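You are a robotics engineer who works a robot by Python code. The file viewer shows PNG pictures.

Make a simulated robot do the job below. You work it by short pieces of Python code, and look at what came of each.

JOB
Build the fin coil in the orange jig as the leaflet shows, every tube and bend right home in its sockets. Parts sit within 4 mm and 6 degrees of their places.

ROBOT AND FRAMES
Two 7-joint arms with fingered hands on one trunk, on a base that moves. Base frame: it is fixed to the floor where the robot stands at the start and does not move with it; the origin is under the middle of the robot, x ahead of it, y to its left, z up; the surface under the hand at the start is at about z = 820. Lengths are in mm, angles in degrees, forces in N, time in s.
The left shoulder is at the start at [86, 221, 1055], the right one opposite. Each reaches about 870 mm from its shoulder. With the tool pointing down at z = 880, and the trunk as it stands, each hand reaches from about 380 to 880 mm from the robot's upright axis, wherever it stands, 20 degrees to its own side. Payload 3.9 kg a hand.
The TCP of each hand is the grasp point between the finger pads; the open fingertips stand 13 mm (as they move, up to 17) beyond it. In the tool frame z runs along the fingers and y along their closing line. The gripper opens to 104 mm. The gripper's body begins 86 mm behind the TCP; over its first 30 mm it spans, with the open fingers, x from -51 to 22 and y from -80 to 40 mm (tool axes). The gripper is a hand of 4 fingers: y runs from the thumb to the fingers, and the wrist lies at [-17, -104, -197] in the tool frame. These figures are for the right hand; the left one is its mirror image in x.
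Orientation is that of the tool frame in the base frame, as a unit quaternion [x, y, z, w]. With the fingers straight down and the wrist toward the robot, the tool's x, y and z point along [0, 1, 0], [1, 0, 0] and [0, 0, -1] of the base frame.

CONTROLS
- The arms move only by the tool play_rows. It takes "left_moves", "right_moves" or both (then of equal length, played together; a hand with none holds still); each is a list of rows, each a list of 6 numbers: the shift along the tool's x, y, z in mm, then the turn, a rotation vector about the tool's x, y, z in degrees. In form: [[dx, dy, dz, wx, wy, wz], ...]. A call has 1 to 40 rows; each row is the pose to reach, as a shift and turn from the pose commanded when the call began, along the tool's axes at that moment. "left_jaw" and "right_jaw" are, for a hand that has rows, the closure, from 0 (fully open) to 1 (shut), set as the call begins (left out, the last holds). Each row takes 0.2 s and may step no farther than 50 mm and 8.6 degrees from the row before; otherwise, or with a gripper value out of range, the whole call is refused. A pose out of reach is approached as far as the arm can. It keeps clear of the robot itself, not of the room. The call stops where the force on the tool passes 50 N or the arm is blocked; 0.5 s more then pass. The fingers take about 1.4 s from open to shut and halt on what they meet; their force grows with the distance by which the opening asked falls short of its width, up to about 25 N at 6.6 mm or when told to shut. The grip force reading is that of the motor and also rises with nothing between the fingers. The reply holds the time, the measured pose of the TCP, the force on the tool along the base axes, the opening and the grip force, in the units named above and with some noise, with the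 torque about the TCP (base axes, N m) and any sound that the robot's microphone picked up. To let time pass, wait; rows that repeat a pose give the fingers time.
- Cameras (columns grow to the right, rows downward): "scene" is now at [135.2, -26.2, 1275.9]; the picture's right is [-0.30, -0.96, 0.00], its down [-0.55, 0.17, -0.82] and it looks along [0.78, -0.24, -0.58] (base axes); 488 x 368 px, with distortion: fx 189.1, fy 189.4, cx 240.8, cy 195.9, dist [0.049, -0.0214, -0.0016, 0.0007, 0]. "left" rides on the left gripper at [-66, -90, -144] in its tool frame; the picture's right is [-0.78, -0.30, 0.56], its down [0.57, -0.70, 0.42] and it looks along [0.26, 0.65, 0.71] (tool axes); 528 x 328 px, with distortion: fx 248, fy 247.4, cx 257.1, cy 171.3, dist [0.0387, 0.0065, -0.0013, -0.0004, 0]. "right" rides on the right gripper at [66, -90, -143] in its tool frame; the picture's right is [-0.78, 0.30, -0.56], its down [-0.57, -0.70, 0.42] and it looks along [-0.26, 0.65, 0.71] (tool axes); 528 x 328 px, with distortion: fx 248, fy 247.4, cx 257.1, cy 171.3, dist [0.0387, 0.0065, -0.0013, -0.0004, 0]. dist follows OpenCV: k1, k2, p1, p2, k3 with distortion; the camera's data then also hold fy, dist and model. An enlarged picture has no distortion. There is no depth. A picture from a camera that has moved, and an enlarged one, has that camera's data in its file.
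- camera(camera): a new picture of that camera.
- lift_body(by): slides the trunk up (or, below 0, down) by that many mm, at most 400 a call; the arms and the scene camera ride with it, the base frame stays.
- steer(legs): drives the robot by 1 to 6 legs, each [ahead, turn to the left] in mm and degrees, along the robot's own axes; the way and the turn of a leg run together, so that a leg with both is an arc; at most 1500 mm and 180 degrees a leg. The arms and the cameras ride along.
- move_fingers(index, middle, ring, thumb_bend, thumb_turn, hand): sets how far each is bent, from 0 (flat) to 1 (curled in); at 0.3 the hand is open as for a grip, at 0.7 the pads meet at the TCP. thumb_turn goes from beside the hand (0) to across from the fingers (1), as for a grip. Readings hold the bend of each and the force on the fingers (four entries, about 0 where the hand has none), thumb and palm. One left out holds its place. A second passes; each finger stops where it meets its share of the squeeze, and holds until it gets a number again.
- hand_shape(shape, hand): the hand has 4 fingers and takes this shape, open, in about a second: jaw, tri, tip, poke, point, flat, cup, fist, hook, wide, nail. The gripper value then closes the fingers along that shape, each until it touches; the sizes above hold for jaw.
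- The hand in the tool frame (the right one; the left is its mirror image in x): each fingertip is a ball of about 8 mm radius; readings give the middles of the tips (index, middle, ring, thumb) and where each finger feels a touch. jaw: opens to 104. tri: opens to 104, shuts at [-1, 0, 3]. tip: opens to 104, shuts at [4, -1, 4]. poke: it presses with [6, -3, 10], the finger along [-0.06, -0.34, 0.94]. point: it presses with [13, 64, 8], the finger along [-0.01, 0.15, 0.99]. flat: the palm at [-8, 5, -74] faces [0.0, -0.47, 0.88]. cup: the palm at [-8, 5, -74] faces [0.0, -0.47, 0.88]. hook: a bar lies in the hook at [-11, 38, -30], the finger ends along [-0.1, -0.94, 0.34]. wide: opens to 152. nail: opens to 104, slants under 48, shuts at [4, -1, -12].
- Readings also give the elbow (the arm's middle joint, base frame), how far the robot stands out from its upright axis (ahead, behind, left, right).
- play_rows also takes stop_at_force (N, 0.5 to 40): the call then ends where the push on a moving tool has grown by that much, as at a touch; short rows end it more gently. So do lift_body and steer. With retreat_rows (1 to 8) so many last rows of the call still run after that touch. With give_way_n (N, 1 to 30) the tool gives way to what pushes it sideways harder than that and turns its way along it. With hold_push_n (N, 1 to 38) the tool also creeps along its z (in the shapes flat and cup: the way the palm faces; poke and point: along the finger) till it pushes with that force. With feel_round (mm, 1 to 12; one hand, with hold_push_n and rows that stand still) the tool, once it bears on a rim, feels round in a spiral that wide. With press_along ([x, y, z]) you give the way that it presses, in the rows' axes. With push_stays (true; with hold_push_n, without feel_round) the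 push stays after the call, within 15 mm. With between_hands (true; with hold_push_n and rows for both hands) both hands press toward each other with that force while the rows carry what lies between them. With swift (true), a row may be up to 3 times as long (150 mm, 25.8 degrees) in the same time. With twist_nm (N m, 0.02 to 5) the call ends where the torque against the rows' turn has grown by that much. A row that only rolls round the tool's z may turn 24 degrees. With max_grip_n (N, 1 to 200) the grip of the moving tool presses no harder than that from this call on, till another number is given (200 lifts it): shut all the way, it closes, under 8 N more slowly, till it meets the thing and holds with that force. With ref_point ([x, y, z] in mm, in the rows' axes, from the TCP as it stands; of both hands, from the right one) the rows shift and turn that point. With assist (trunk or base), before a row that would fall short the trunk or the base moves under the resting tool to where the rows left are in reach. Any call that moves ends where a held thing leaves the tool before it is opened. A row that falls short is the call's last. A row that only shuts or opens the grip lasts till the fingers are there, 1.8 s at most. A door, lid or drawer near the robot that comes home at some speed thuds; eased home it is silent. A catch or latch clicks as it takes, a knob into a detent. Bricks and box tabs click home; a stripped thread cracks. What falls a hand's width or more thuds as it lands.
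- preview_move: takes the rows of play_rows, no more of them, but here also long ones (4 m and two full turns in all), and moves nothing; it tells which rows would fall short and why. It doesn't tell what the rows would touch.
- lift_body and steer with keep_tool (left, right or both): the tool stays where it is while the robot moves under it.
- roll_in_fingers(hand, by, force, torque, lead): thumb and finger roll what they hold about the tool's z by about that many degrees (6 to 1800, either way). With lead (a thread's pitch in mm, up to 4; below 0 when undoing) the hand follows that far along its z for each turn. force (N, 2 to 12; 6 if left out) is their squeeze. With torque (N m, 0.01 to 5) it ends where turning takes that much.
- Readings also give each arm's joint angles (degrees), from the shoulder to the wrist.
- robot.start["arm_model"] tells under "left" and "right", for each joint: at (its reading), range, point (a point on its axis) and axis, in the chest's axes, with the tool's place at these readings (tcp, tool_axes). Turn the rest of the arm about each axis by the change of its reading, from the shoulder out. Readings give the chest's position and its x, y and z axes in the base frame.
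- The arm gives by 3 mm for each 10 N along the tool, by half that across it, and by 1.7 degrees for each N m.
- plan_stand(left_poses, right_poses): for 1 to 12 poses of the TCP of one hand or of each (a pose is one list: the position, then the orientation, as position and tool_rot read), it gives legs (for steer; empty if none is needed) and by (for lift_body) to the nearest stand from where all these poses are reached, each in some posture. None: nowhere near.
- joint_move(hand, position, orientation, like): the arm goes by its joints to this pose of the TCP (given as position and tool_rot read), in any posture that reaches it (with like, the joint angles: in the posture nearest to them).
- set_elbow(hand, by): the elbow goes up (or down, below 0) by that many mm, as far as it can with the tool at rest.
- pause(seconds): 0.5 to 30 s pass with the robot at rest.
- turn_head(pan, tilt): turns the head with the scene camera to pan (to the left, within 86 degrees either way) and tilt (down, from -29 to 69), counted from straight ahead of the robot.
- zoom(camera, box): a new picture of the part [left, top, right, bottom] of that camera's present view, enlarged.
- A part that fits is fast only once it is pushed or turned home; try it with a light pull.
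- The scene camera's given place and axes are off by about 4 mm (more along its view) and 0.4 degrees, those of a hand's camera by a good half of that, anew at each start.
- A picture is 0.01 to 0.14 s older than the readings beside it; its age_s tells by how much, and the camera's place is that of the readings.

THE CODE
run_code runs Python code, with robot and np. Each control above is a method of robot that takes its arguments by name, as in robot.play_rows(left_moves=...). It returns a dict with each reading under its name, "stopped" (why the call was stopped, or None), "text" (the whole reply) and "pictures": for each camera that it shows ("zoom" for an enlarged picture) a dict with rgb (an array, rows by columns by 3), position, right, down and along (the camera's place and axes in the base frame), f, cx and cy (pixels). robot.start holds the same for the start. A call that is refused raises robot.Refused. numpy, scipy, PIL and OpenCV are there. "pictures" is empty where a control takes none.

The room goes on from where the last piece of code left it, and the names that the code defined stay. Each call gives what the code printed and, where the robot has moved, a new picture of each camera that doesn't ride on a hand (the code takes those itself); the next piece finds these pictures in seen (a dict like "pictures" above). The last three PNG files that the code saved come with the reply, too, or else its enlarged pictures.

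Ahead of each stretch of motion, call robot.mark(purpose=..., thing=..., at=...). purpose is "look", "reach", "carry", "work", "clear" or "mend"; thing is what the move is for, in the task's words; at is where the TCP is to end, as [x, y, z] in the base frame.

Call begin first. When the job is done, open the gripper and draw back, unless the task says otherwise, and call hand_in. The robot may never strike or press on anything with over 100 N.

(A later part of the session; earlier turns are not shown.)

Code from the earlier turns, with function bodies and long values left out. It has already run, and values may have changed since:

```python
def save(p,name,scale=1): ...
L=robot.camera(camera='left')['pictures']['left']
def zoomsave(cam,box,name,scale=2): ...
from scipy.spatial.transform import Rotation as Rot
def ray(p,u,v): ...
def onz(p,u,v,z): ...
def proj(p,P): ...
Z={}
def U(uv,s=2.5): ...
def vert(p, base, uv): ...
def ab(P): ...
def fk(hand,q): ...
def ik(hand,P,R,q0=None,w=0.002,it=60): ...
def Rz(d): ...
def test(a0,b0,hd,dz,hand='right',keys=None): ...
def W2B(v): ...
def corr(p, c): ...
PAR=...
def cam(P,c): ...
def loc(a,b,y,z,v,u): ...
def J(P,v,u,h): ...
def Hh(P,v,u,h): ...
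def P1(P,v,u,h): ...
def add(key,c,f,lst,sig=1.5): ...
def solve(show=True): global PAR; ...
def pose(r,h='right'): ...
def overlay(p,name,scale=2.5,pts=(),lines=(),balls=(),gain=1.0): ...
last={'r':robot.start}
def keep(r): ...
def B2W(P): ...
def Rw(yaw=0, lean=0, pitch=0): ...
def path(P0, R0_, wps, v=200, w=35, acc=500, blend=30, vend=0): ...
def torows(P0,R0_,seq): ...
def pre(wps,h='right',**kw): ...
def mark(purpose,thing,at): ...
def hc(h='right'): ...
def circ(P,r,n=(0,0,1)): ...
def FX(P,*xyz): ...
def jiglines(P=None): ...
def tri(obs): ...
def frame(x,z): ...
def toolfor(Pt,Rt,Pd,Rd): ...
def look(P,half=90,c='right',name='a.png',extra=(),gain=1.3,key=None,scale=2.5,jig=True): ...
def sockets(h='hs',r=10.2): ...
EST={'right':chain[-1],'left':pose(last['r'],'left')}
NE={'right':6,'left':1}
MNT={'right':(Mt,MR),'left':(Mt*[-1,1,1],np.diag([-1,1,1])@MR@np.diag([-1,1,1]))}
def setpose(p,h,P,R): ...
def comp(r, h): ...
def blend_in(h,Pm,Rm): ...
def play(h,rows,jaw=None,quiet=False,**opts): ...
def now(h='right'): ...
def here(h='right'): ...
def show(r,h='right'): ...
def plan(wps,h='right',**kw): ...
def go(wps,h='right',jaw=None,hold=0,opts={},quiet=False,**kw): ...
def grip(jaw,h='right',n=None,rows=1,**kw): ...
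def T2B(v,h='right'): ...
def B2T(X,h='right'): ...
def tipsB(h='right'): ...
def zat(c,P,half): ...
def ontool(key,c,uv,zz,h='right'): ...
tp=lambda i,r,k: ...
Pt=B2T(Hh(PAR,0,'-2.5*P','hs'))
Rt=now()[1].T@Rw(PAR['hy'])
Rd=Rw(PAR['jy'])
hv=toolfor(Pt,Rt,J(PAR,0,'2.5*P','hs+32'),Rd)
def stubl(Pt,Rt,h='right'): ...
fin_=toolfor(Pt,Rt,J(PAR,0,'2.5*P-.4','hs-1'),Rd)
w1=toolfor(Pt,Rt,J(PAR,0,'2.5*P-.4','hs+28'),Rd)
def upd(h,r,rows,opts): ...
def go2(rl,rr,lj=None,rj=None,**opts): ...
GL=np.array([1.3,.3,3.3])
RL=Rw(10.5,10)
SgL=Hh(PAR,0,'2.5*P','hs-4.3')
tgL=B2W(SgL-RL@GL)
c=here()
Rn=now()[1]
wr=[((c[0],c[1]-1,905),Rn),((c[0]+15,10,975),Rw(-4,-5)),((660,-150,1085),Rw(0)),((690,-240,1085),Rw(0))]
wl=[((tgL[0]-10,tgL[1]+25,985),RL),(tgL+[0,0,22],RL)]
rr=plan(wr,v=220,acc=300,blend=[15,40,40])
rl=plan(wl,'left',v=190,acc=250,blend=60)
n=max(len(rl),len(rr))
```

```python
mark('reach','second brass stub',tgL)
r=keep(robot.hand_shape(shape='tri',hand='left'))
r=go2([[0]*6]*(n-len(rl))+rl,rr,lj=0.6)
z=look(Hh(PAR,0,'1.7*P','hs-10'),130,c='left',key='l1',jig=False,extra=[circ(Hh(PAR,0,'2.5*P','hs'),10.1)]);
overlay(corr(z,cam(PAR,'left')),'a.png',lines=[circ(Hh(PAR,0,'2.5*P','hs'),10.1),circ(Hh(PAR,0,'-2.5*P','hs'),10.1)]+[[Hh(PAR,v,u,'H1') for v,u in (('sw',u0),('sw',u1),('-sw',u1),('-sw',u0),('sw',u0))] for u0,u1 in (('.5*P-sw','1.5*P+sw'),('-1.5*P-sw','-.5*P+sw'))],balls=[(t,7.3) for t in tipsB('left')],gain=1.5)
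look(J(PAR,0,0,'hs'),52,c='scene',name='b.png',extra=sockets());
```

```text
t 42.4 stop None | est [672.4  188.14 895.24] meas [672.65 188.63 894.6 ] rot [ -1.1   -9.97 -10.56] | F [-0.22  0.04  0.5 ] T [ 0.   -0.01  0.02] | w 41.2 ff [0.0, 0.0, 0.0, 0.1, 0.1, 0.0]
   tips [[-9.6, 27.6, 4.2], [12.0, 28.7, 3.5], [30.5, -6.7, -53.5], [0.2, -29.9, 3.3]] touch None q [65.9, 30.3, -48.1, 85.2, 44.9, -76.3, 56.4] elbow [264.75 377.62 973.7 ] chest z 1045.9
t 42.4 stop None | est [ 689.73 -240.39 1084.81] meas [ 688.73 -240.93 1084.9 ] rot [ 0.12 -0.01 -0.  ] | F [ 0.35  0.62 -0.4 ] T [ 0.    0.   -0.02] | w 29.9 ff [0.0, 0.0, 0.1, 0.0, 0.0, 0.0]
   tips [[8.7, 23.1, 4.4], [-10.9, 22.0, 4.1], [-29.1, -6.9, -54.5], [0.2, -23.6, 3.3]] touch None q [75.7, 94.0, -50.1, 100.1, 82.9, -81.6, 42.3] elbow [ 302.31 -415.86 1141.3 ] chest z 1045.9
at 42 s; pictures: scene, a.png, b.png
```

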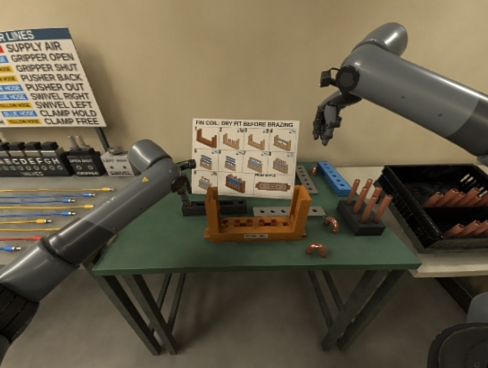

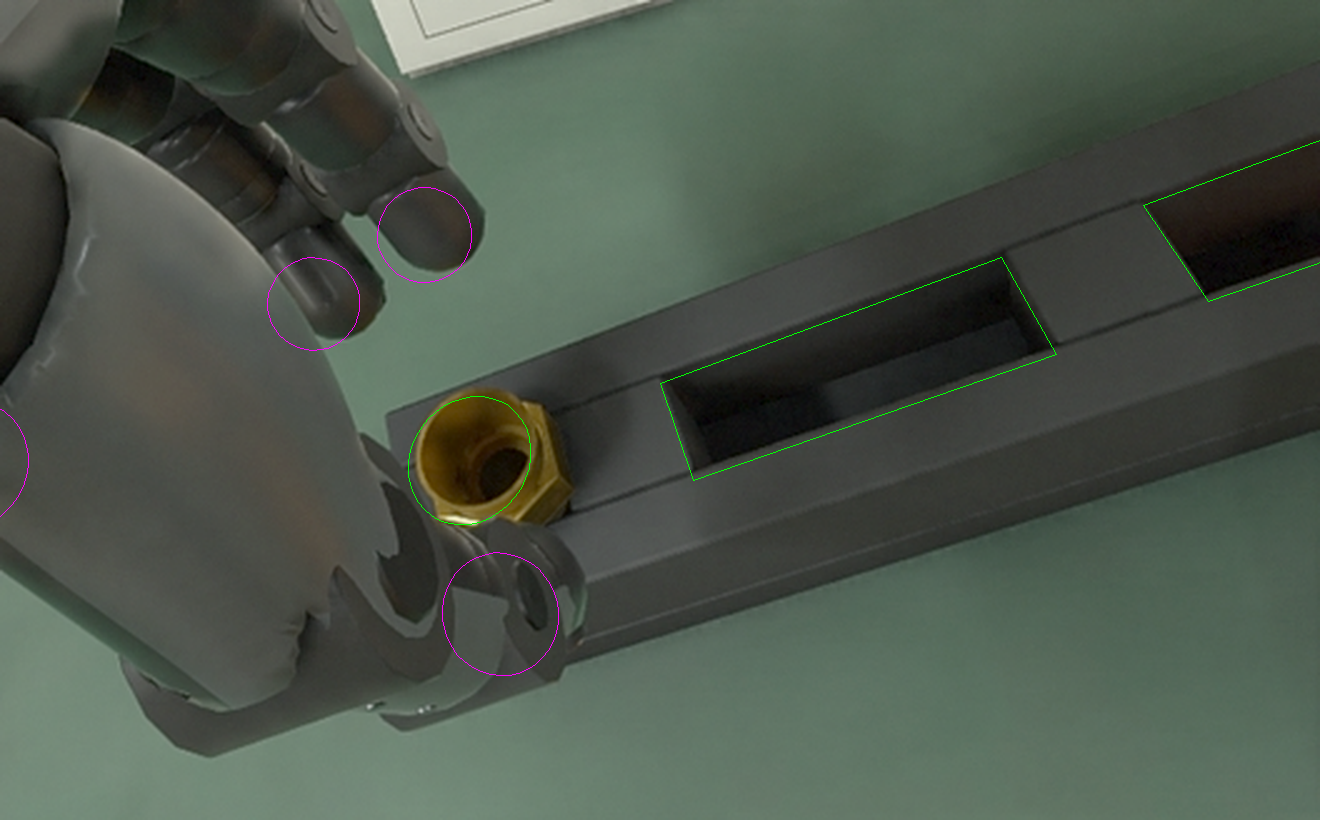

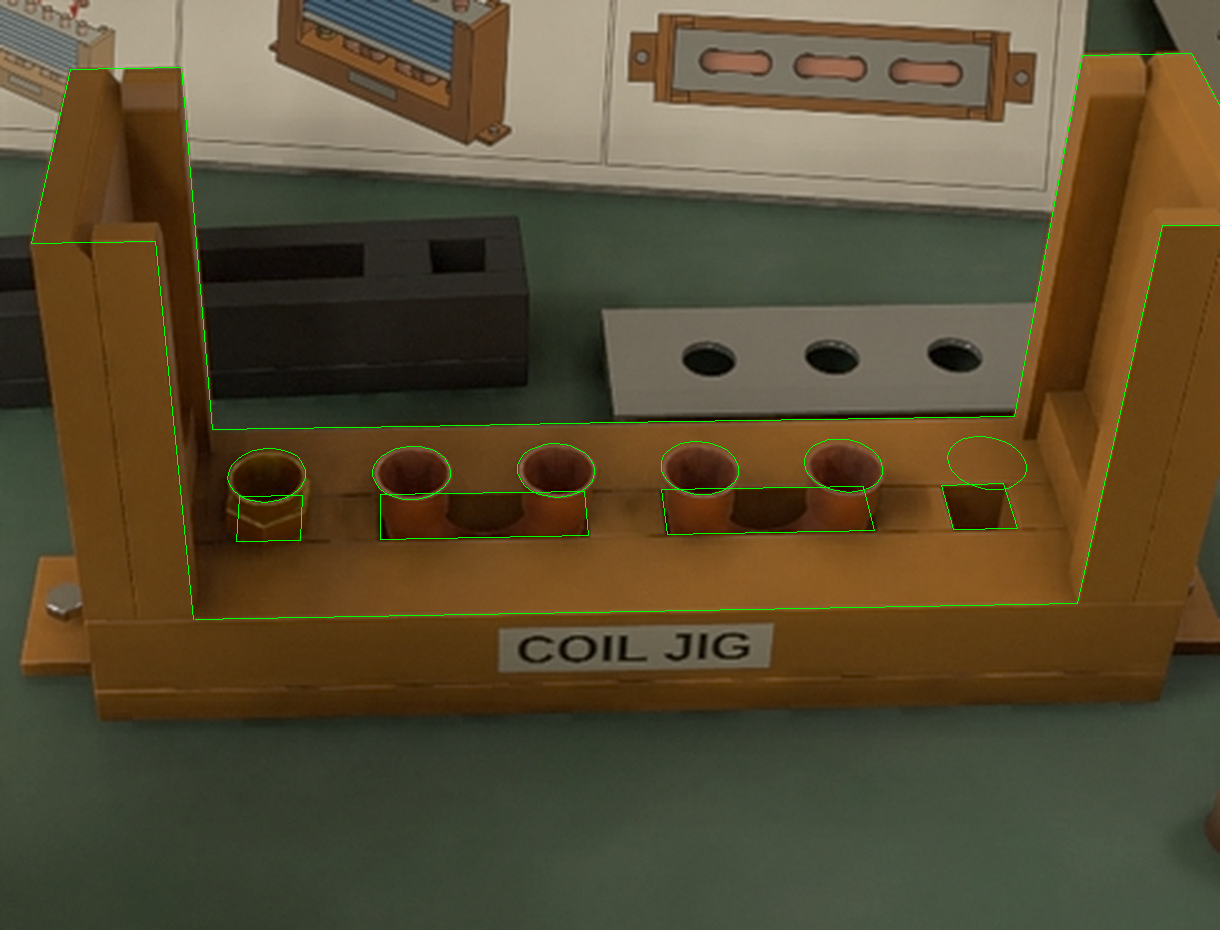

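```python
t=tipsB('left')
add('l1','left',FX,[((439,226),*t[0]),((339,293),*t[1])],5)
add('l1','left',Hh,[((477,453),0,'2.5*P','hs'),((667,376),'sw','1.5*P+sw','H1'),((1007,251),'sw','.5*P-sw','H1'),((1060,346),'-sw','.5*P-sw','H1'),((700,473),'-sw','1.5*P+sw','H1'),((1149,201),'sw','-.5*P+sw','H1'),((1212,295),'-sw','-.5*P+sw','H1')],4)
solve()
p=robot.camera(camera='right')['pictures']['right']; save(p,'b.png',2)
SgL=Hh(PAR,0,'2.5*P','hs-4.3'); tgL=B2W(SgL-RL@GL)
mark('reach','second brass stub',tgL)
r=go([(tgL,RL)],'left',v=60,opts=dict(stop_at_force=6))
if r['stopped'] is None: r=grip(1.0,'left',n=14,rows=2)
```

```text
ja=566.80(0.6) jb=-42.13(0.4) jy=-0.04(0.1) zt=821.57(0.9) W=35.75(0.1) Lh=139.81(0.3) H1=36.72(0.4) H2=156.26(0.5) sw=8.47(0.1) ri=112.28(0.2) wi=126.45(0.2) rw=26.35(0.4) P=37.90(0.1) ha=676.73(0.6) hb=94.40(0.3) hy=2.55(0.2) hs=52.39(0.6) pa=659.63(0.9) pb=-171.35(0.6) py=-0.09(0.1) ph=11.50(0.5) pL=125.73(0.3) pW=24.91(0.2) scene0=-0.45(1.1) scene1=1.45(1.2) scene2=-2.41(1.0) scene3=0.02(0.1) scene4=-0.21(0.1) scene5=0.02(0.1) right0=-0.71(0.3) right1=-0.64(0.3) right2=2.82(0.9) right3=-0.07(0.1) right4=-0.04(0.0) right5=-0.02(0.1) left0=-1.77(0.8) left1=0.92(0.7) left2=-2.23(1.2) left3=-0.04(0.2) left4=-0.05(0.2) left5=-0.03(0.2)
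rms 0.8668889126933412
jigL ['-sw', '2.5*P+sw', 'H1'] [-3.33 -0.44]
r2 ['-rw', 'ri', 'H1'] [-2.92  1.12]
t 43.6 stop None | est [672.73 188.1  873.46] meas [673.5  188.56 873.6 ] rot [ -1.03  -9.97 -10.51] | F [ 0.11  0.34 -0.2 ] T [ 0.03 -0.    0.  ] | w 41.2 ff [0.0, 0.0, 0.0, 0.0, 0.0, 0.0]
   tips [[-9.6, 27.6, 4.2], [12.0, 28.7, 3.5], [30.5, -6.7, -53.5], [0.2, -29.9, 3.3]] touch None q [63.9, 30.0, -49.0, 85.1, 43.3, -74.5, 56.7] elbow [261.03 377.92 965.1 ] chest z 1045.9
t 45.3 stop None | est [672.7  187.6  873.53] meas [674.   187.55 873.5 ] rot [ -1.09  -9.96 -10.53] | F [ 0.27 -0.62  0.36] T [-0.01  0.01 -0.02] | w 17.1 ff [7.5, 3.6, 0.0, 0.1, 11.2, 0.1]
   tips [[-8.1, 12.1, 3.5], [11.1, 17.9, 2.2], [30.0, -6.4, -58.0], [-0.1, -13.9, 1.4]] touch [[-3.9, 8.9, 2.0], [9.7, 12.6, 2.7], None, [-0.1, -7.5, 1.5]] q [63.9, 30.0, -49.0, 85.2, 43.3, -74.5, 56.7] elbow [261.03 377.92 965.1 ] chest z 1045.8
at 45 s; pictures: scene, b.png
```

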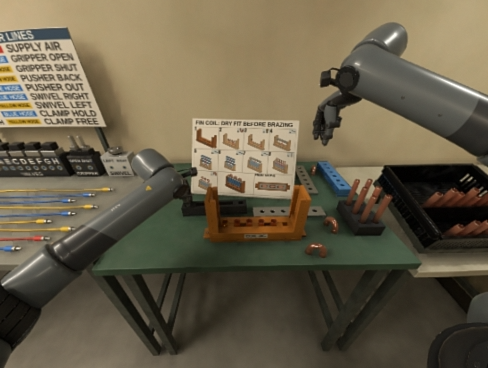

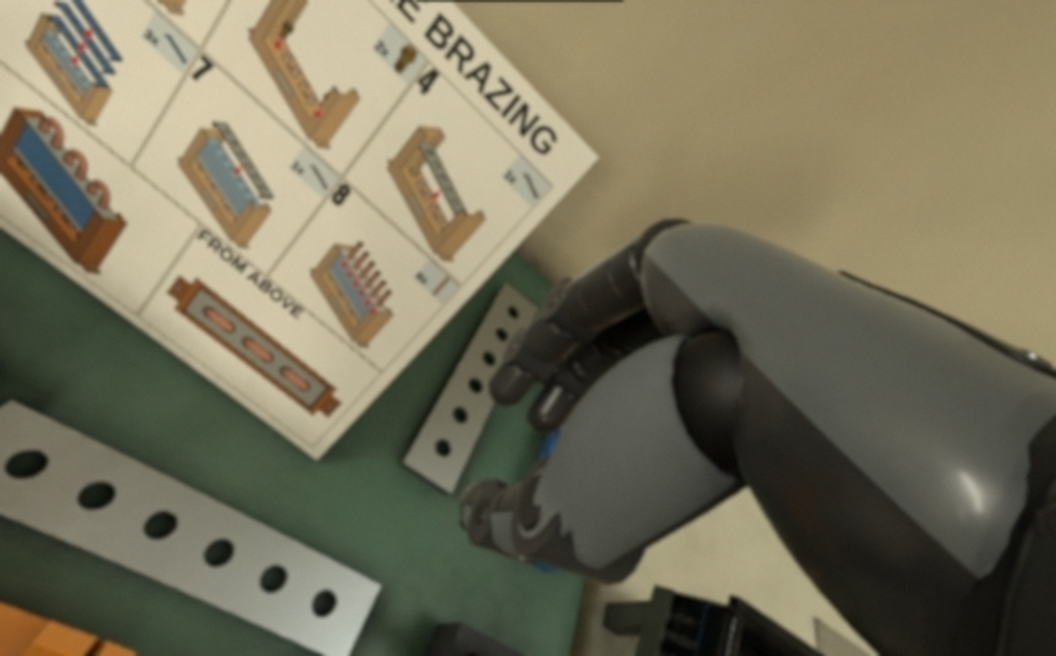

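```python
hl=[circ(Hh(PAR,0,'2.5*P','hs'),10.1)]+[[Hh(PAR,v,u,'H1') for v,u in (('sw',u0),('sw',u1),('-sw',u1),('-sw',u0),('sw',u0))] for u0,u1 in (('.5*P-sw','1.5*P+sw'),('2.5*P-sw','2.5*P+sw'))]
z=zat('left',Hh(PAR,0,'2.3*P','hs-5'),60)
overlay(corr(z,cam(PAR,'left')),'a.png',lines=hl,balls=[(t,7.3) for t in tipsB('left')],gain=1.5)
look(Hh(PAR,0,'2*P','hs'),28,c='scene',name='b.png',extra=hl,scale=2,jig=False,gain=1.6);
```

```text
at 45 s; pictures: a.png, b.png
```

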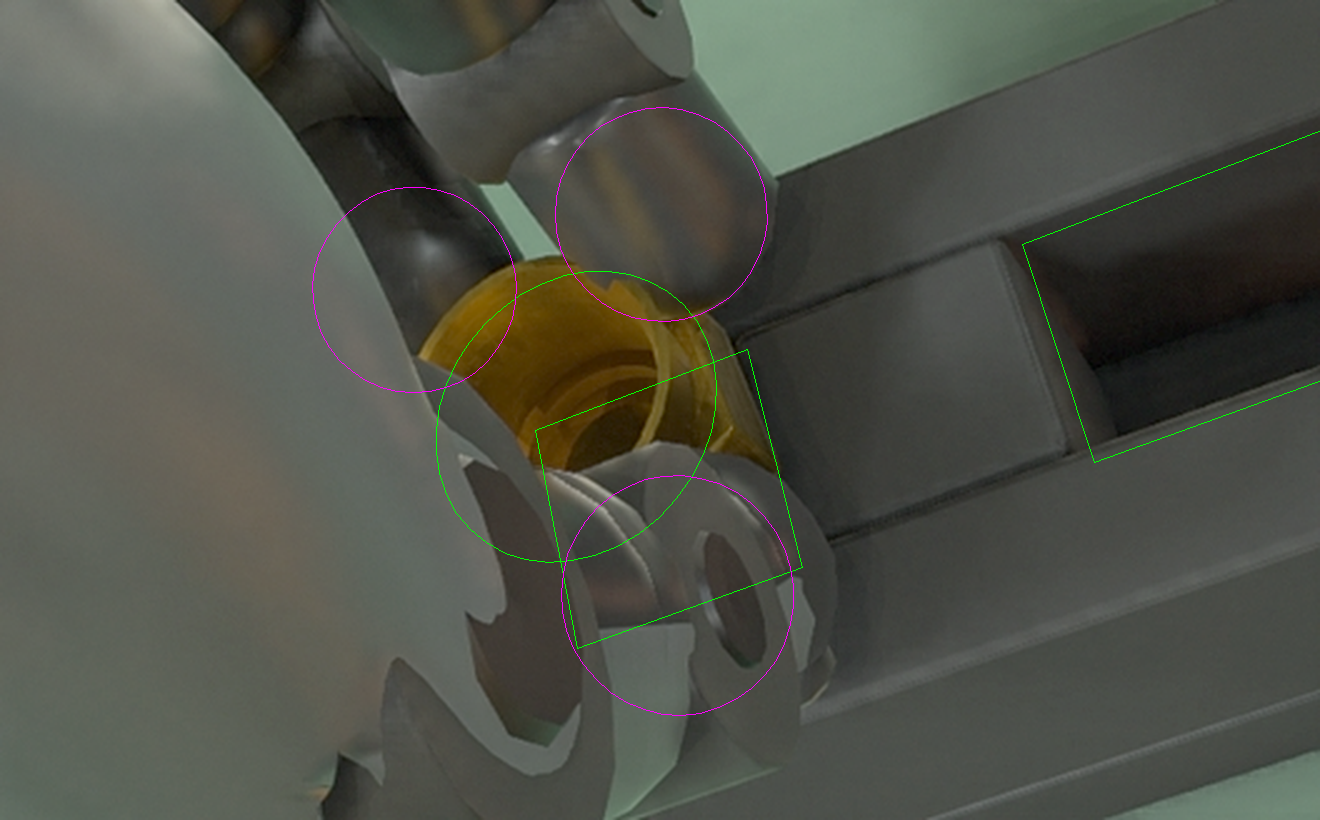

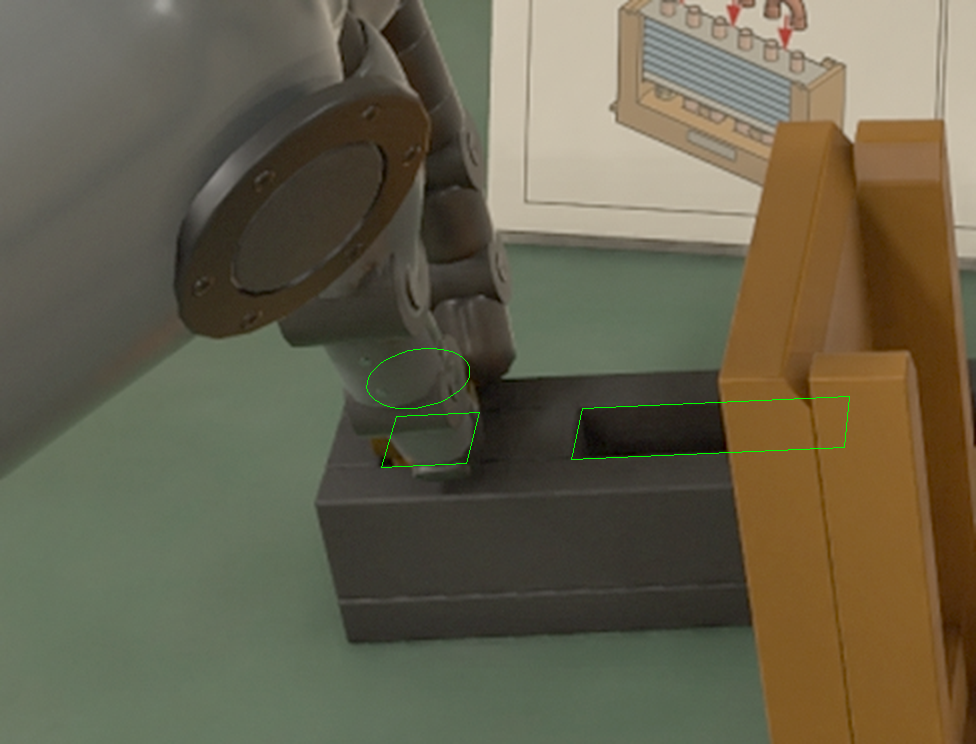

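```python
PtL=B2T(Hh(PAR,0,'2.5*P','hs'),'left'); RtL=now('left')[1].T@Rw(PAR['hy']); print(PtL)
c=here('left'); hv=toolfor(PtL,RtL,J(PAR,0,'-2.5*P+30','hs+52'),Rd)
wl=[((c[0]+1,c[1],950),now('left')[1]),((676,10,960),RL),((hv[0][0],hv[0][1]+25,940),hv[1]),hv]
mark('carry','second brass stub',toolfor(PtL,RtL,J(PAR,0,'-2.5*P','hs'),Rd)[0])
print(pre(wl,'left')['text'][:0])
r=go(wl,'left',v=150,acc=250,blend=[22,45,20])
ex=stubl(PtL,RtL,'left')
look(T2B((0,0,25),'left'),70,c='left',key='l2',extra=ex,gain=1.5);
look(T2B((0,0,30),'left'),26,c='scene',key='s5',name='b.png',extra=ex,scale=2.5);
```

```text
[ 1.37  0.09 -0.68]
13 rows: every row is in reach
left fingertips at the last pose, as now bent (base frame): [[527.0, -267.0, 923.0], [535.0, -249.0, 922.0], [514.0, -217.0, 978.0], [502.0, -256.0, 924.0]]

t 49.1 stop None | est [ 566.68 -108.    925.93] meas [ 566.66 -107.55  926.6 ] rot [-0.87 -9.9  -7.95] | F [ 0.12 -0.8  -0.9 ] T [-0.04  0.01  0.01] | w 15.4 ff [5.8, 2.9, 0.0, 0.0, 7.5, 0.0]
   tips [[-8.1, 10.6, 4.1], [11.1, 17.9, 2.2], [29.8, -4.3, -64.0], [-0.2, -14.8, 2.4]] touch [[-2.8, 7.8, 2.4], [8.6, 13.4, 3.0], None, [0.6, -8.8, 3.2]] q [84.8, 6.2, -64.2, 87.3, 44.6, -87.8, 88.1] elbow [ 314.63  237.6  1032.  ] chest z 1046.6
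at 49 s; pictures: scene, a.png, b.png
```

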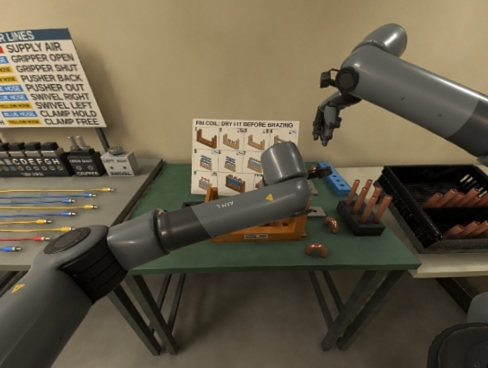

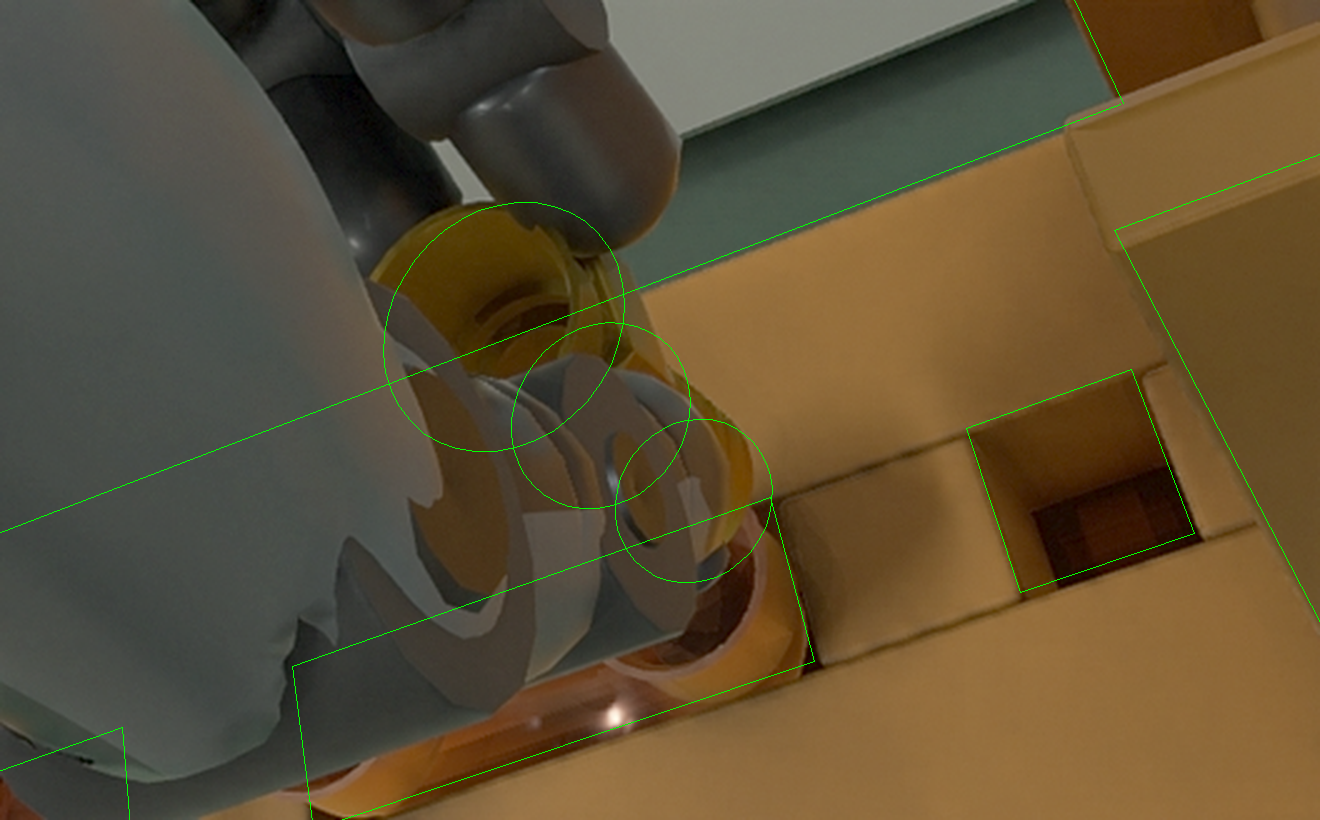

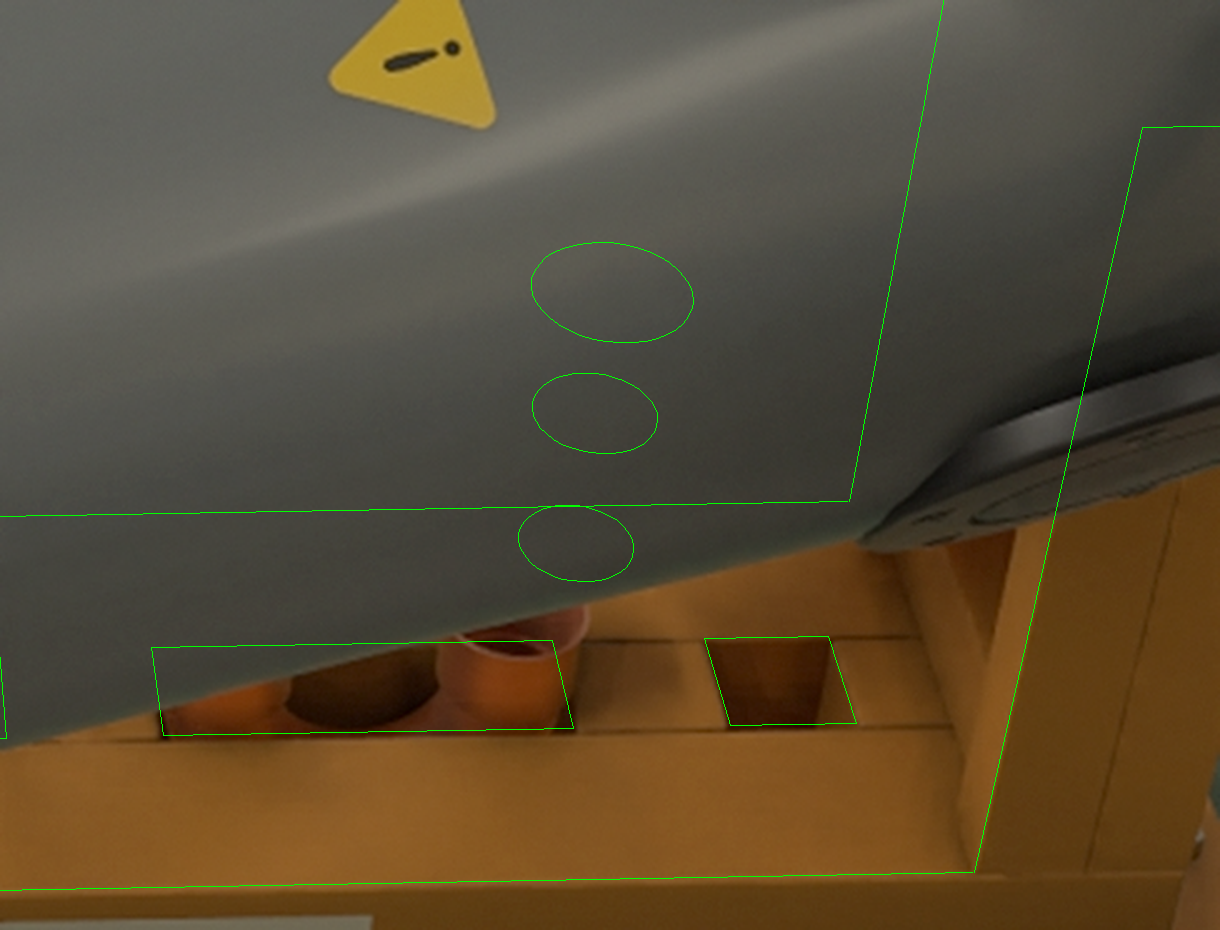

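```python
pc=corr(Z['l2'],cam(PAR,'left')); nL=now('left')[1]@RtL[:,2]
c0=T2B(PtL,'left'); c1=c0+42.4*nL
S25=lambda p,P:(proj(p,P)[0]+.5)*2.5-.5
top=onz(pc,*U(S25(pc,c0)+[-34,-2]),c0[2]); bot=onz(pc,*U(S25(pc,c1)+[-19,-10]),c1[2])
print(B2W(top-c0),B2W(bot-c1))
pk=J(PAR,0,'-2.5*P','H1'); print('pocket seen offset',B2W(onz(pc,*U(S25(pc,pk)+[6,5]),pk[2])-pk))
PtL2=B2T(top,'left'); RtL2=frame(RtL[:,0],now('left')[1].T@(bot-top))
overlay(pc,'a.png',lines=stubl(PtL2,RtL2,'left'),gain=1.6)
print(PtL2,Rot.from_matrix(RtL.T@RtL2).as_rotvec(degrees=True))
```

```text
[1.22 2.69 0.  ] [1.51 1.51 0.  ]
pocket seen offset [-0.65 -0.37  0.  ]
[ 3.82  1.68 -1.11] [-0.38  0.    0.  ]
at 49 s; pictures: a.png
```

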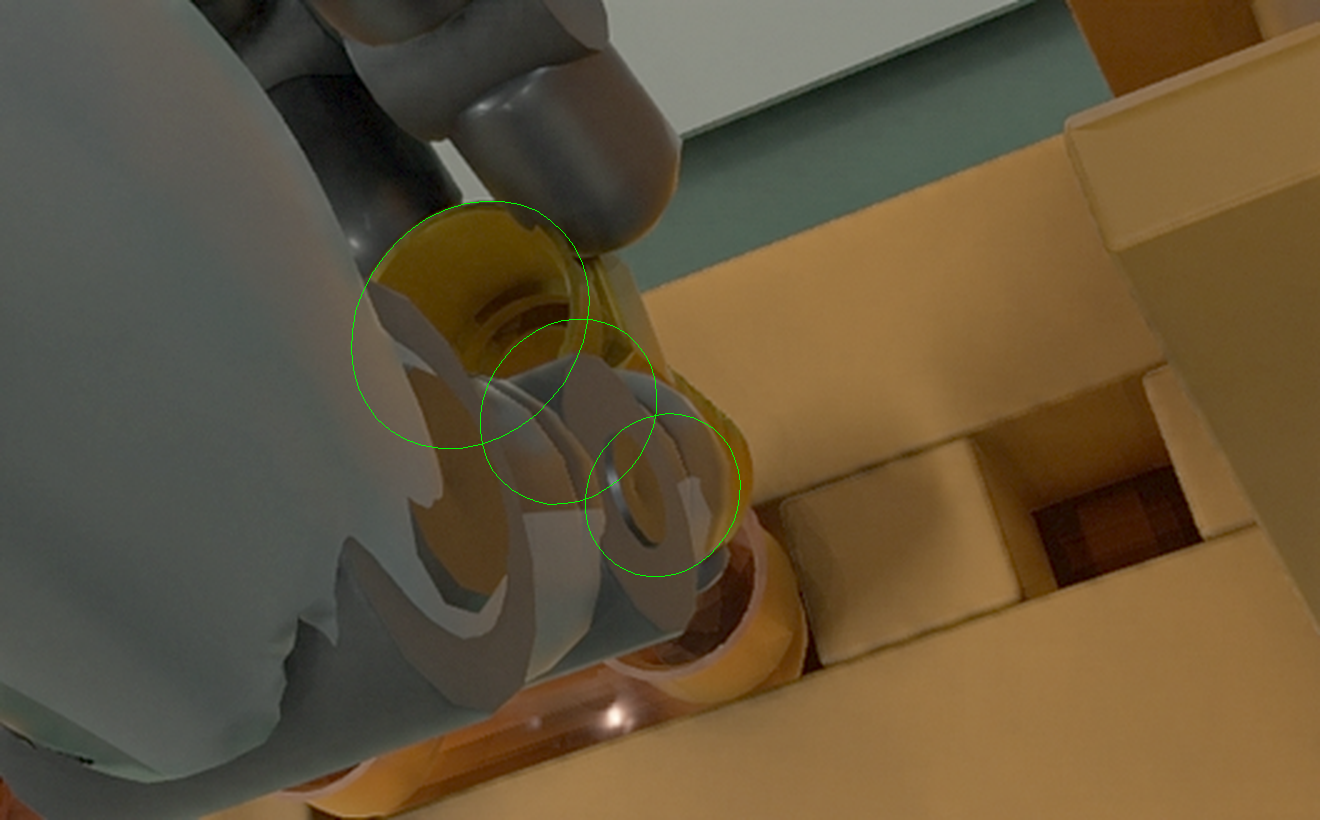

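```python
def framez(x,z):
    z=np.array(z,float); z/=np.linalg.norm(z); x=np.array(x,float); x=x-z*(x@z); x/=np.linalg.norm(x); return np.c_[x,np.cross(z,x),z]
bot=c1+W2B([1.4,1.8,0]); RtL2=framez(RtL[:,0],now('left')[1].T@(bot-top))
off=W2B([-.5,-.3,0])
w0=toolfor(PtL2,RtL2,J(PAR,0,'-2.5*P','hs+50')+off,Rd); w1=toolfor(PtL2,RtL2,J(PAR,0,'-2.5*P','hs+31')+off,Rd); w2=toolfor(PtL2,RtL2,J(PAR,0,'-2.5*P','hs-.7')+off,Rd)
mark('carry','second brass stub',w2[0])
r=go([w0,w1,w2],'left',v=40,blend=[10,0],opts=dict(stop_at_force=4))
print(w2[0])
look(T2B((0,0,15),'left'),70,c='left',extra=sockets(),gain=1.5);
```

```text
t 52.6 stop stopped in row 10 (left hand): the force on the tool changed by as much as was asked; the commanded pose now lies on the row's line, as far along as the tool got | est [ 564.15 -140.23  888.76] meas [ 564.16 -141.09  887.9 ] rot [-0.3  -9.65 -7.61] | F [0.55 2.86 1.3 ] T [-0.31 -0.05 -0.08] | w 13.6 ff [3.2, 7.3, 0.1, 0.0, 13.0, 0.0]
   tips [[-7.5, 5.7, 2.5], [11.1, 19.6, 2.4], [29.8, -4.3, -64.0], [-1.5, -10.8, 2.2]] touch [[-2.4, 2.8, 1.8], [9.8, 12.7, 2.7], None, [0.9, -6.3, 1.3]] q [84.1, 0.1, -67.5, 81.1, 42.3, -84.8, 89.7] elbow [ 314.22  207.36 1017.9 ] chest z 1046.5
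   >> stopped in row 10 (left hand): the force on the tool changed by as much as was asked; the commanded pose now lies on the row's line, as far along as the tool got
[ 565.13 -141.33  872.75]
at 53 s; pictures: scene, a.png
```

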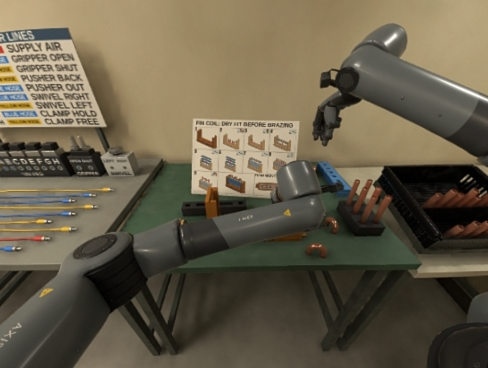

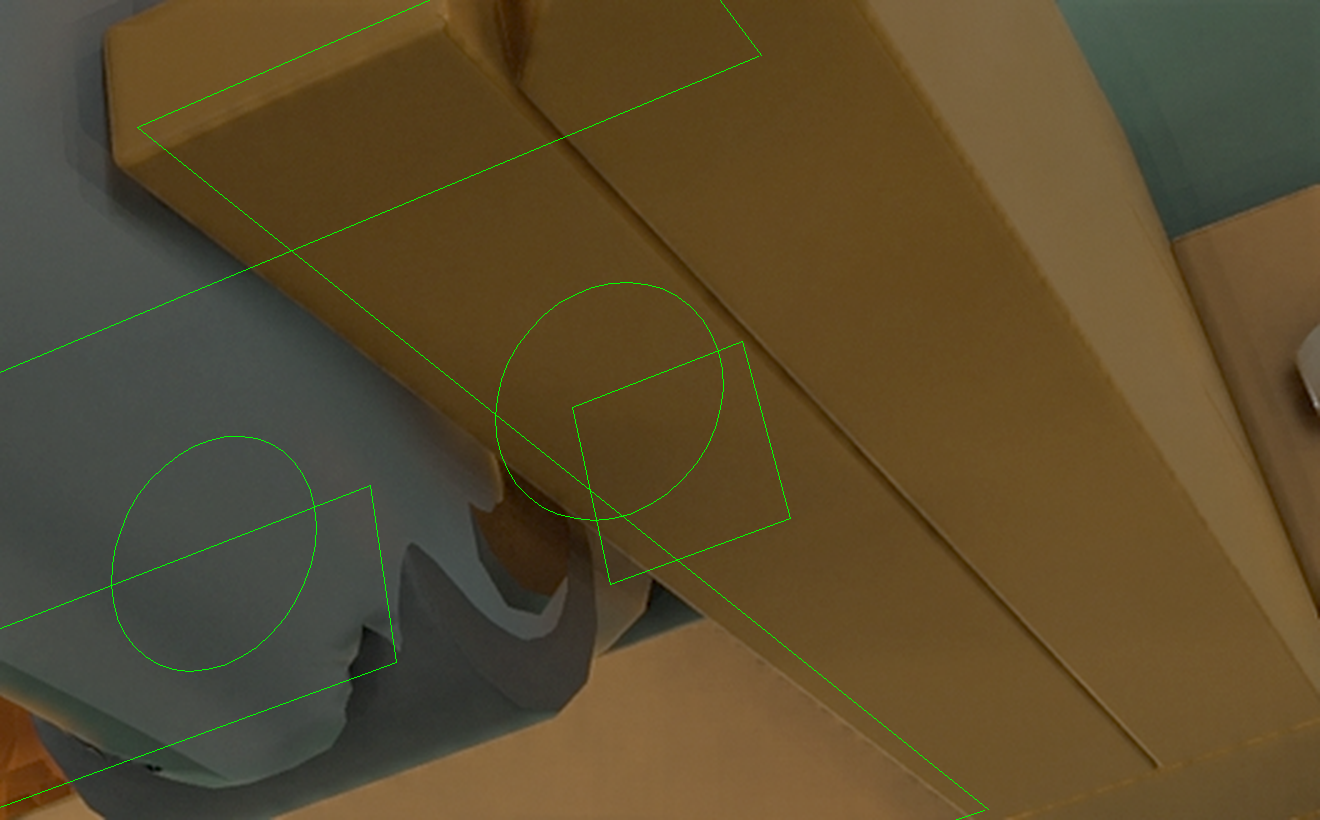

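```python
c=here('left'); Rn=now('left')[1]
mark('clear','second brass stub',c+[0,3,0])
rows=torows(*EST['left'],[(W2B(c+[0,d,0]),Rn) for d in (0.3,1.2,2.5)])
r=play('left',rows,jaw=0.73)
look(J(PAR,0,'-2.5*P','hs'),26,c='scene',name='b.png',extra=sockets(),scale=2);
```

```text
t 54.5 stop None | est [ 563.96 -138.75  888.75] meas [ 564.   -139.78  888.8 ] rot [-0.32 -9.22 -7.58] | F [-0.48  1.32  0.9 ] T [-0.13 -0.04 -0.09] | w 30.6 ff [0.0, 0.0, 0.0, 0.0, 1.6, 0.1]
   tips [[-9.8, 22.4, 3.7], [10.2, 22.0, 4.0], [29.7, -7.9, -54.4], [-0.3, -25.7, 4.0]] touch [None, None, None, [-21.9, -31.1, -74.2]] q [84.3, 0.1, -67.7, 81.1, 42.4, -85.4, 89.3] elbow [ 314.52  207.75 1019.4 ] chest z 1046.6
at 54 s; pictures: scene, b.png
```

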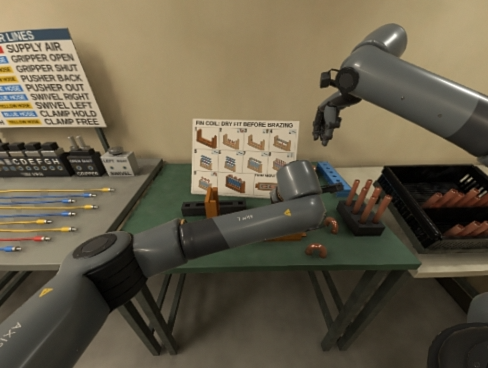

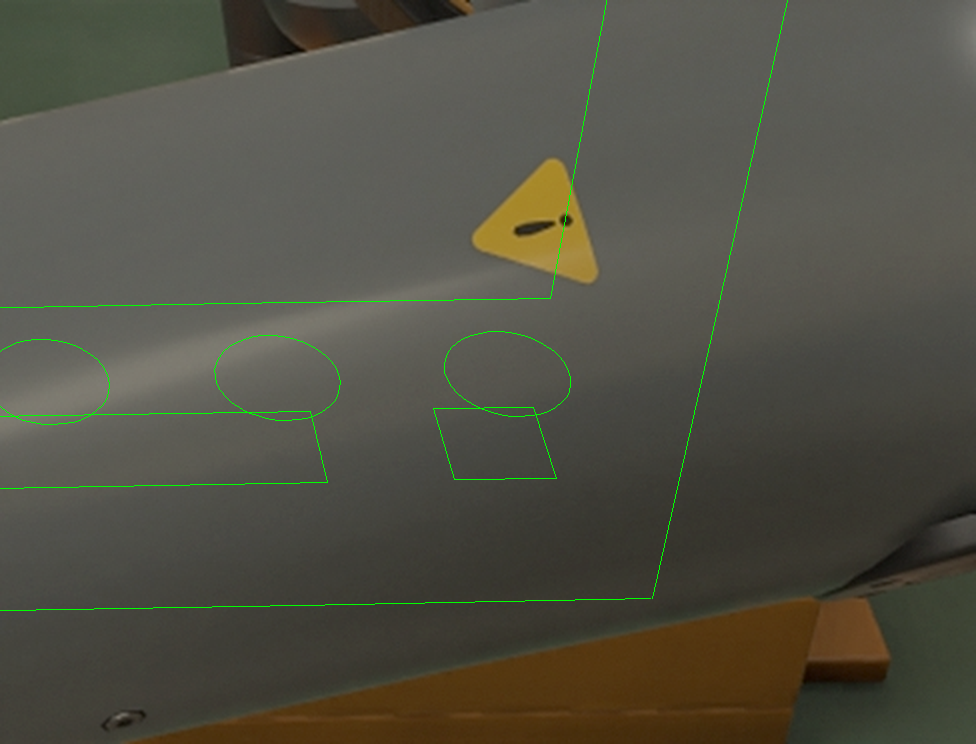

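```python
c=here('left'); Rn=now('left')[1]
park=B2W([330,530,1010])
wl=[((c[0],c[1]+5,918),Rn),((560,-70,1010),Rw(8,6)),((500,120,1060),Rw(15)),(park,Rw(50))]
pre(wl,'left',v=240,acc=300,blend=[12,50,120])
mark('clear','second brass stub',park)
r=go(wl,'left',v=240,acc=300,blend=[12,50,120])
look(J(PAR,0,0,'hs'),52,c='scene',name='a.png',extra=sockets());
z=robot.zoom(camera='scene',box=[330,130,488,300])['pictures']['zoom']; overlay(z,'b.png',2,gain=1.7)
```

```text
24 rows: left hand would fall short: row 15, 16, 17, 18, 19, 20, 21, 22 (row 15: joint 4, 6 at its end (1 is at the shoulder); short by 30.0 mm and 2.0 degrees; another posture of the arm reaches the last pose; with assist the robot looks for a place from which the rows are in reach)
left fingertips at the last pose, as now bent (base frame): [[350.0, 534.0, 1011.0], [339.0, 550.0, 1011.0], [304.0, 549.0, 1069.0], [307.0, 515.0, 1011.0]]
!! off estimate [ 195.36 -288.61   33.3 ] [  0.26  -0.01 -20.93]
t 58.5 stop None | est [ 369.52  311.24 1044.16] meas [ 369.14  311.05 1043.3 ] rot [ -0.09   0.27 -29.15] | F [ 0.32 -0.01 -0.7 ] T [ 0.02 -0.01  0.  ] | w 28.5 ff [0.1, 0.1, 0.1, 0.0, 0.0, 0.1]
   tips [[-9.8, 22.4, 3.7], [10.2, 22.0, 4.0], [29.7, -7.9, -54.4], [-0.1, -23.3, 3.3]] touch None q [52.2, 72.8, -12.3, 143.7, 77.3, -114.9, 80.4] elbow [ 100.98  517.74 1044.6 ] chest z 1045.5
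   >> left hand out of reach, approached as far as the arm can: row 15 (row 15: joint 4, 6 at its end (1 is at the shoulder); short by 27.0 mm and 1.0 degrees)
at 58 s; pictures: scene, a.png, b.png
```

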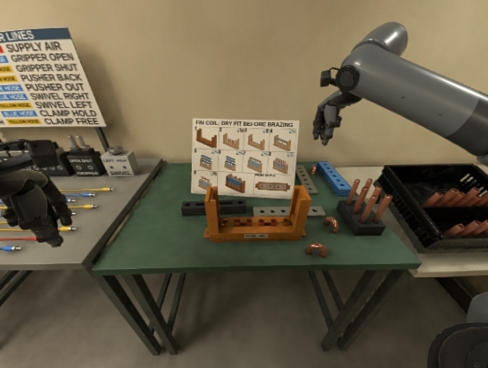

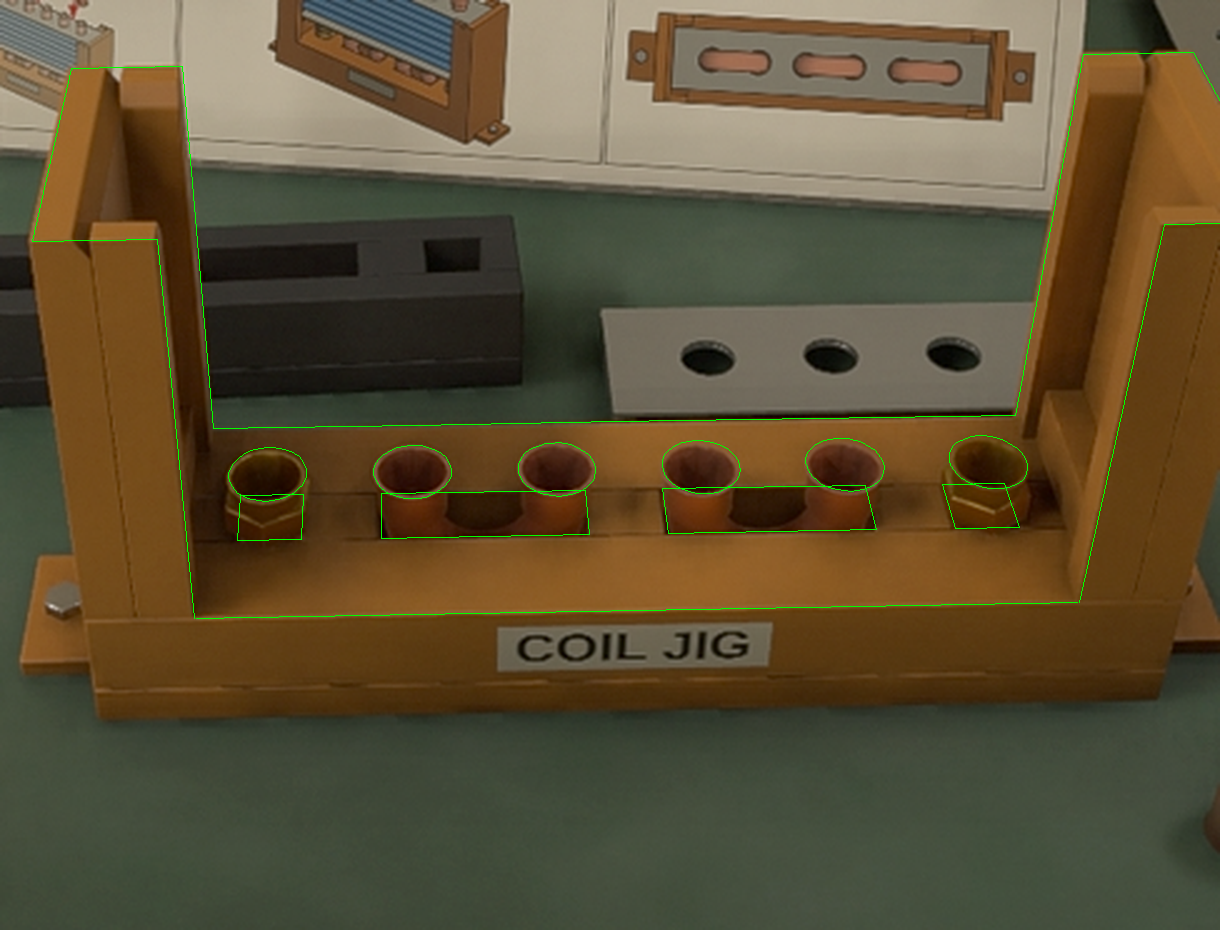

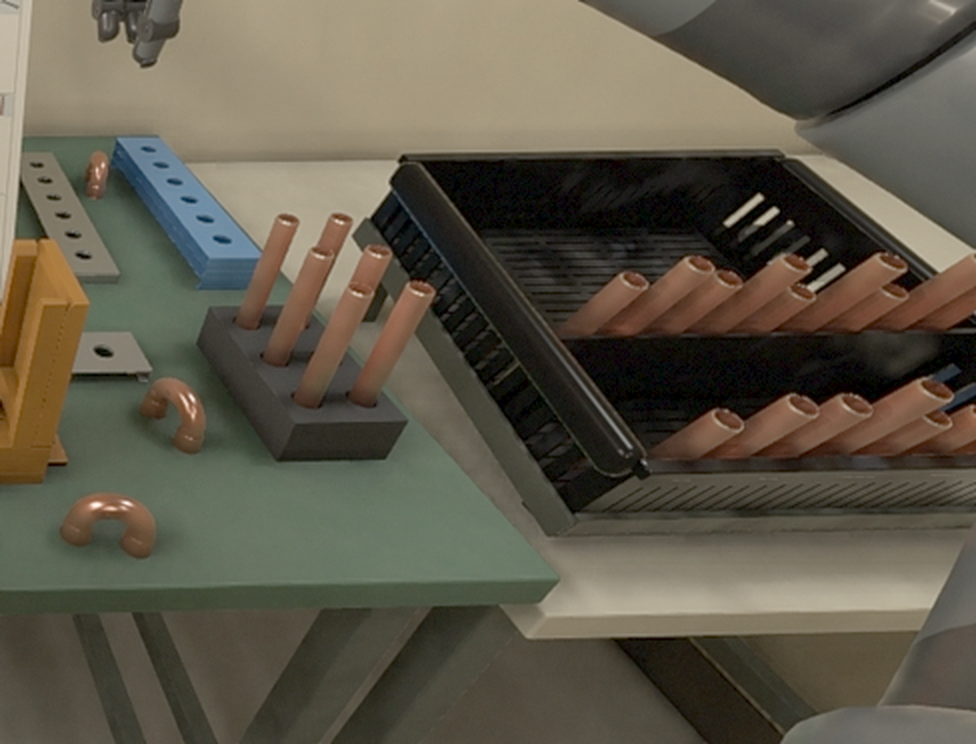

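```python
z=robot.zoom(camera='scene',box=[438,175,488,225])['pictures']['zoom']; overlay(z,'a.png',2,gain=1.9)
z=robot.zoom(camera='right',box=[280,215,470,328])['pictures']['zoom']; overlay(z,'b.png',2,gain=1.9)
p=robot.camera(camera='left')['pictures']['left']; overlay(p,'c.png',2,gain=1.3)
```

```text
at 58 s; pictures: a.png, b.png, c.png
```

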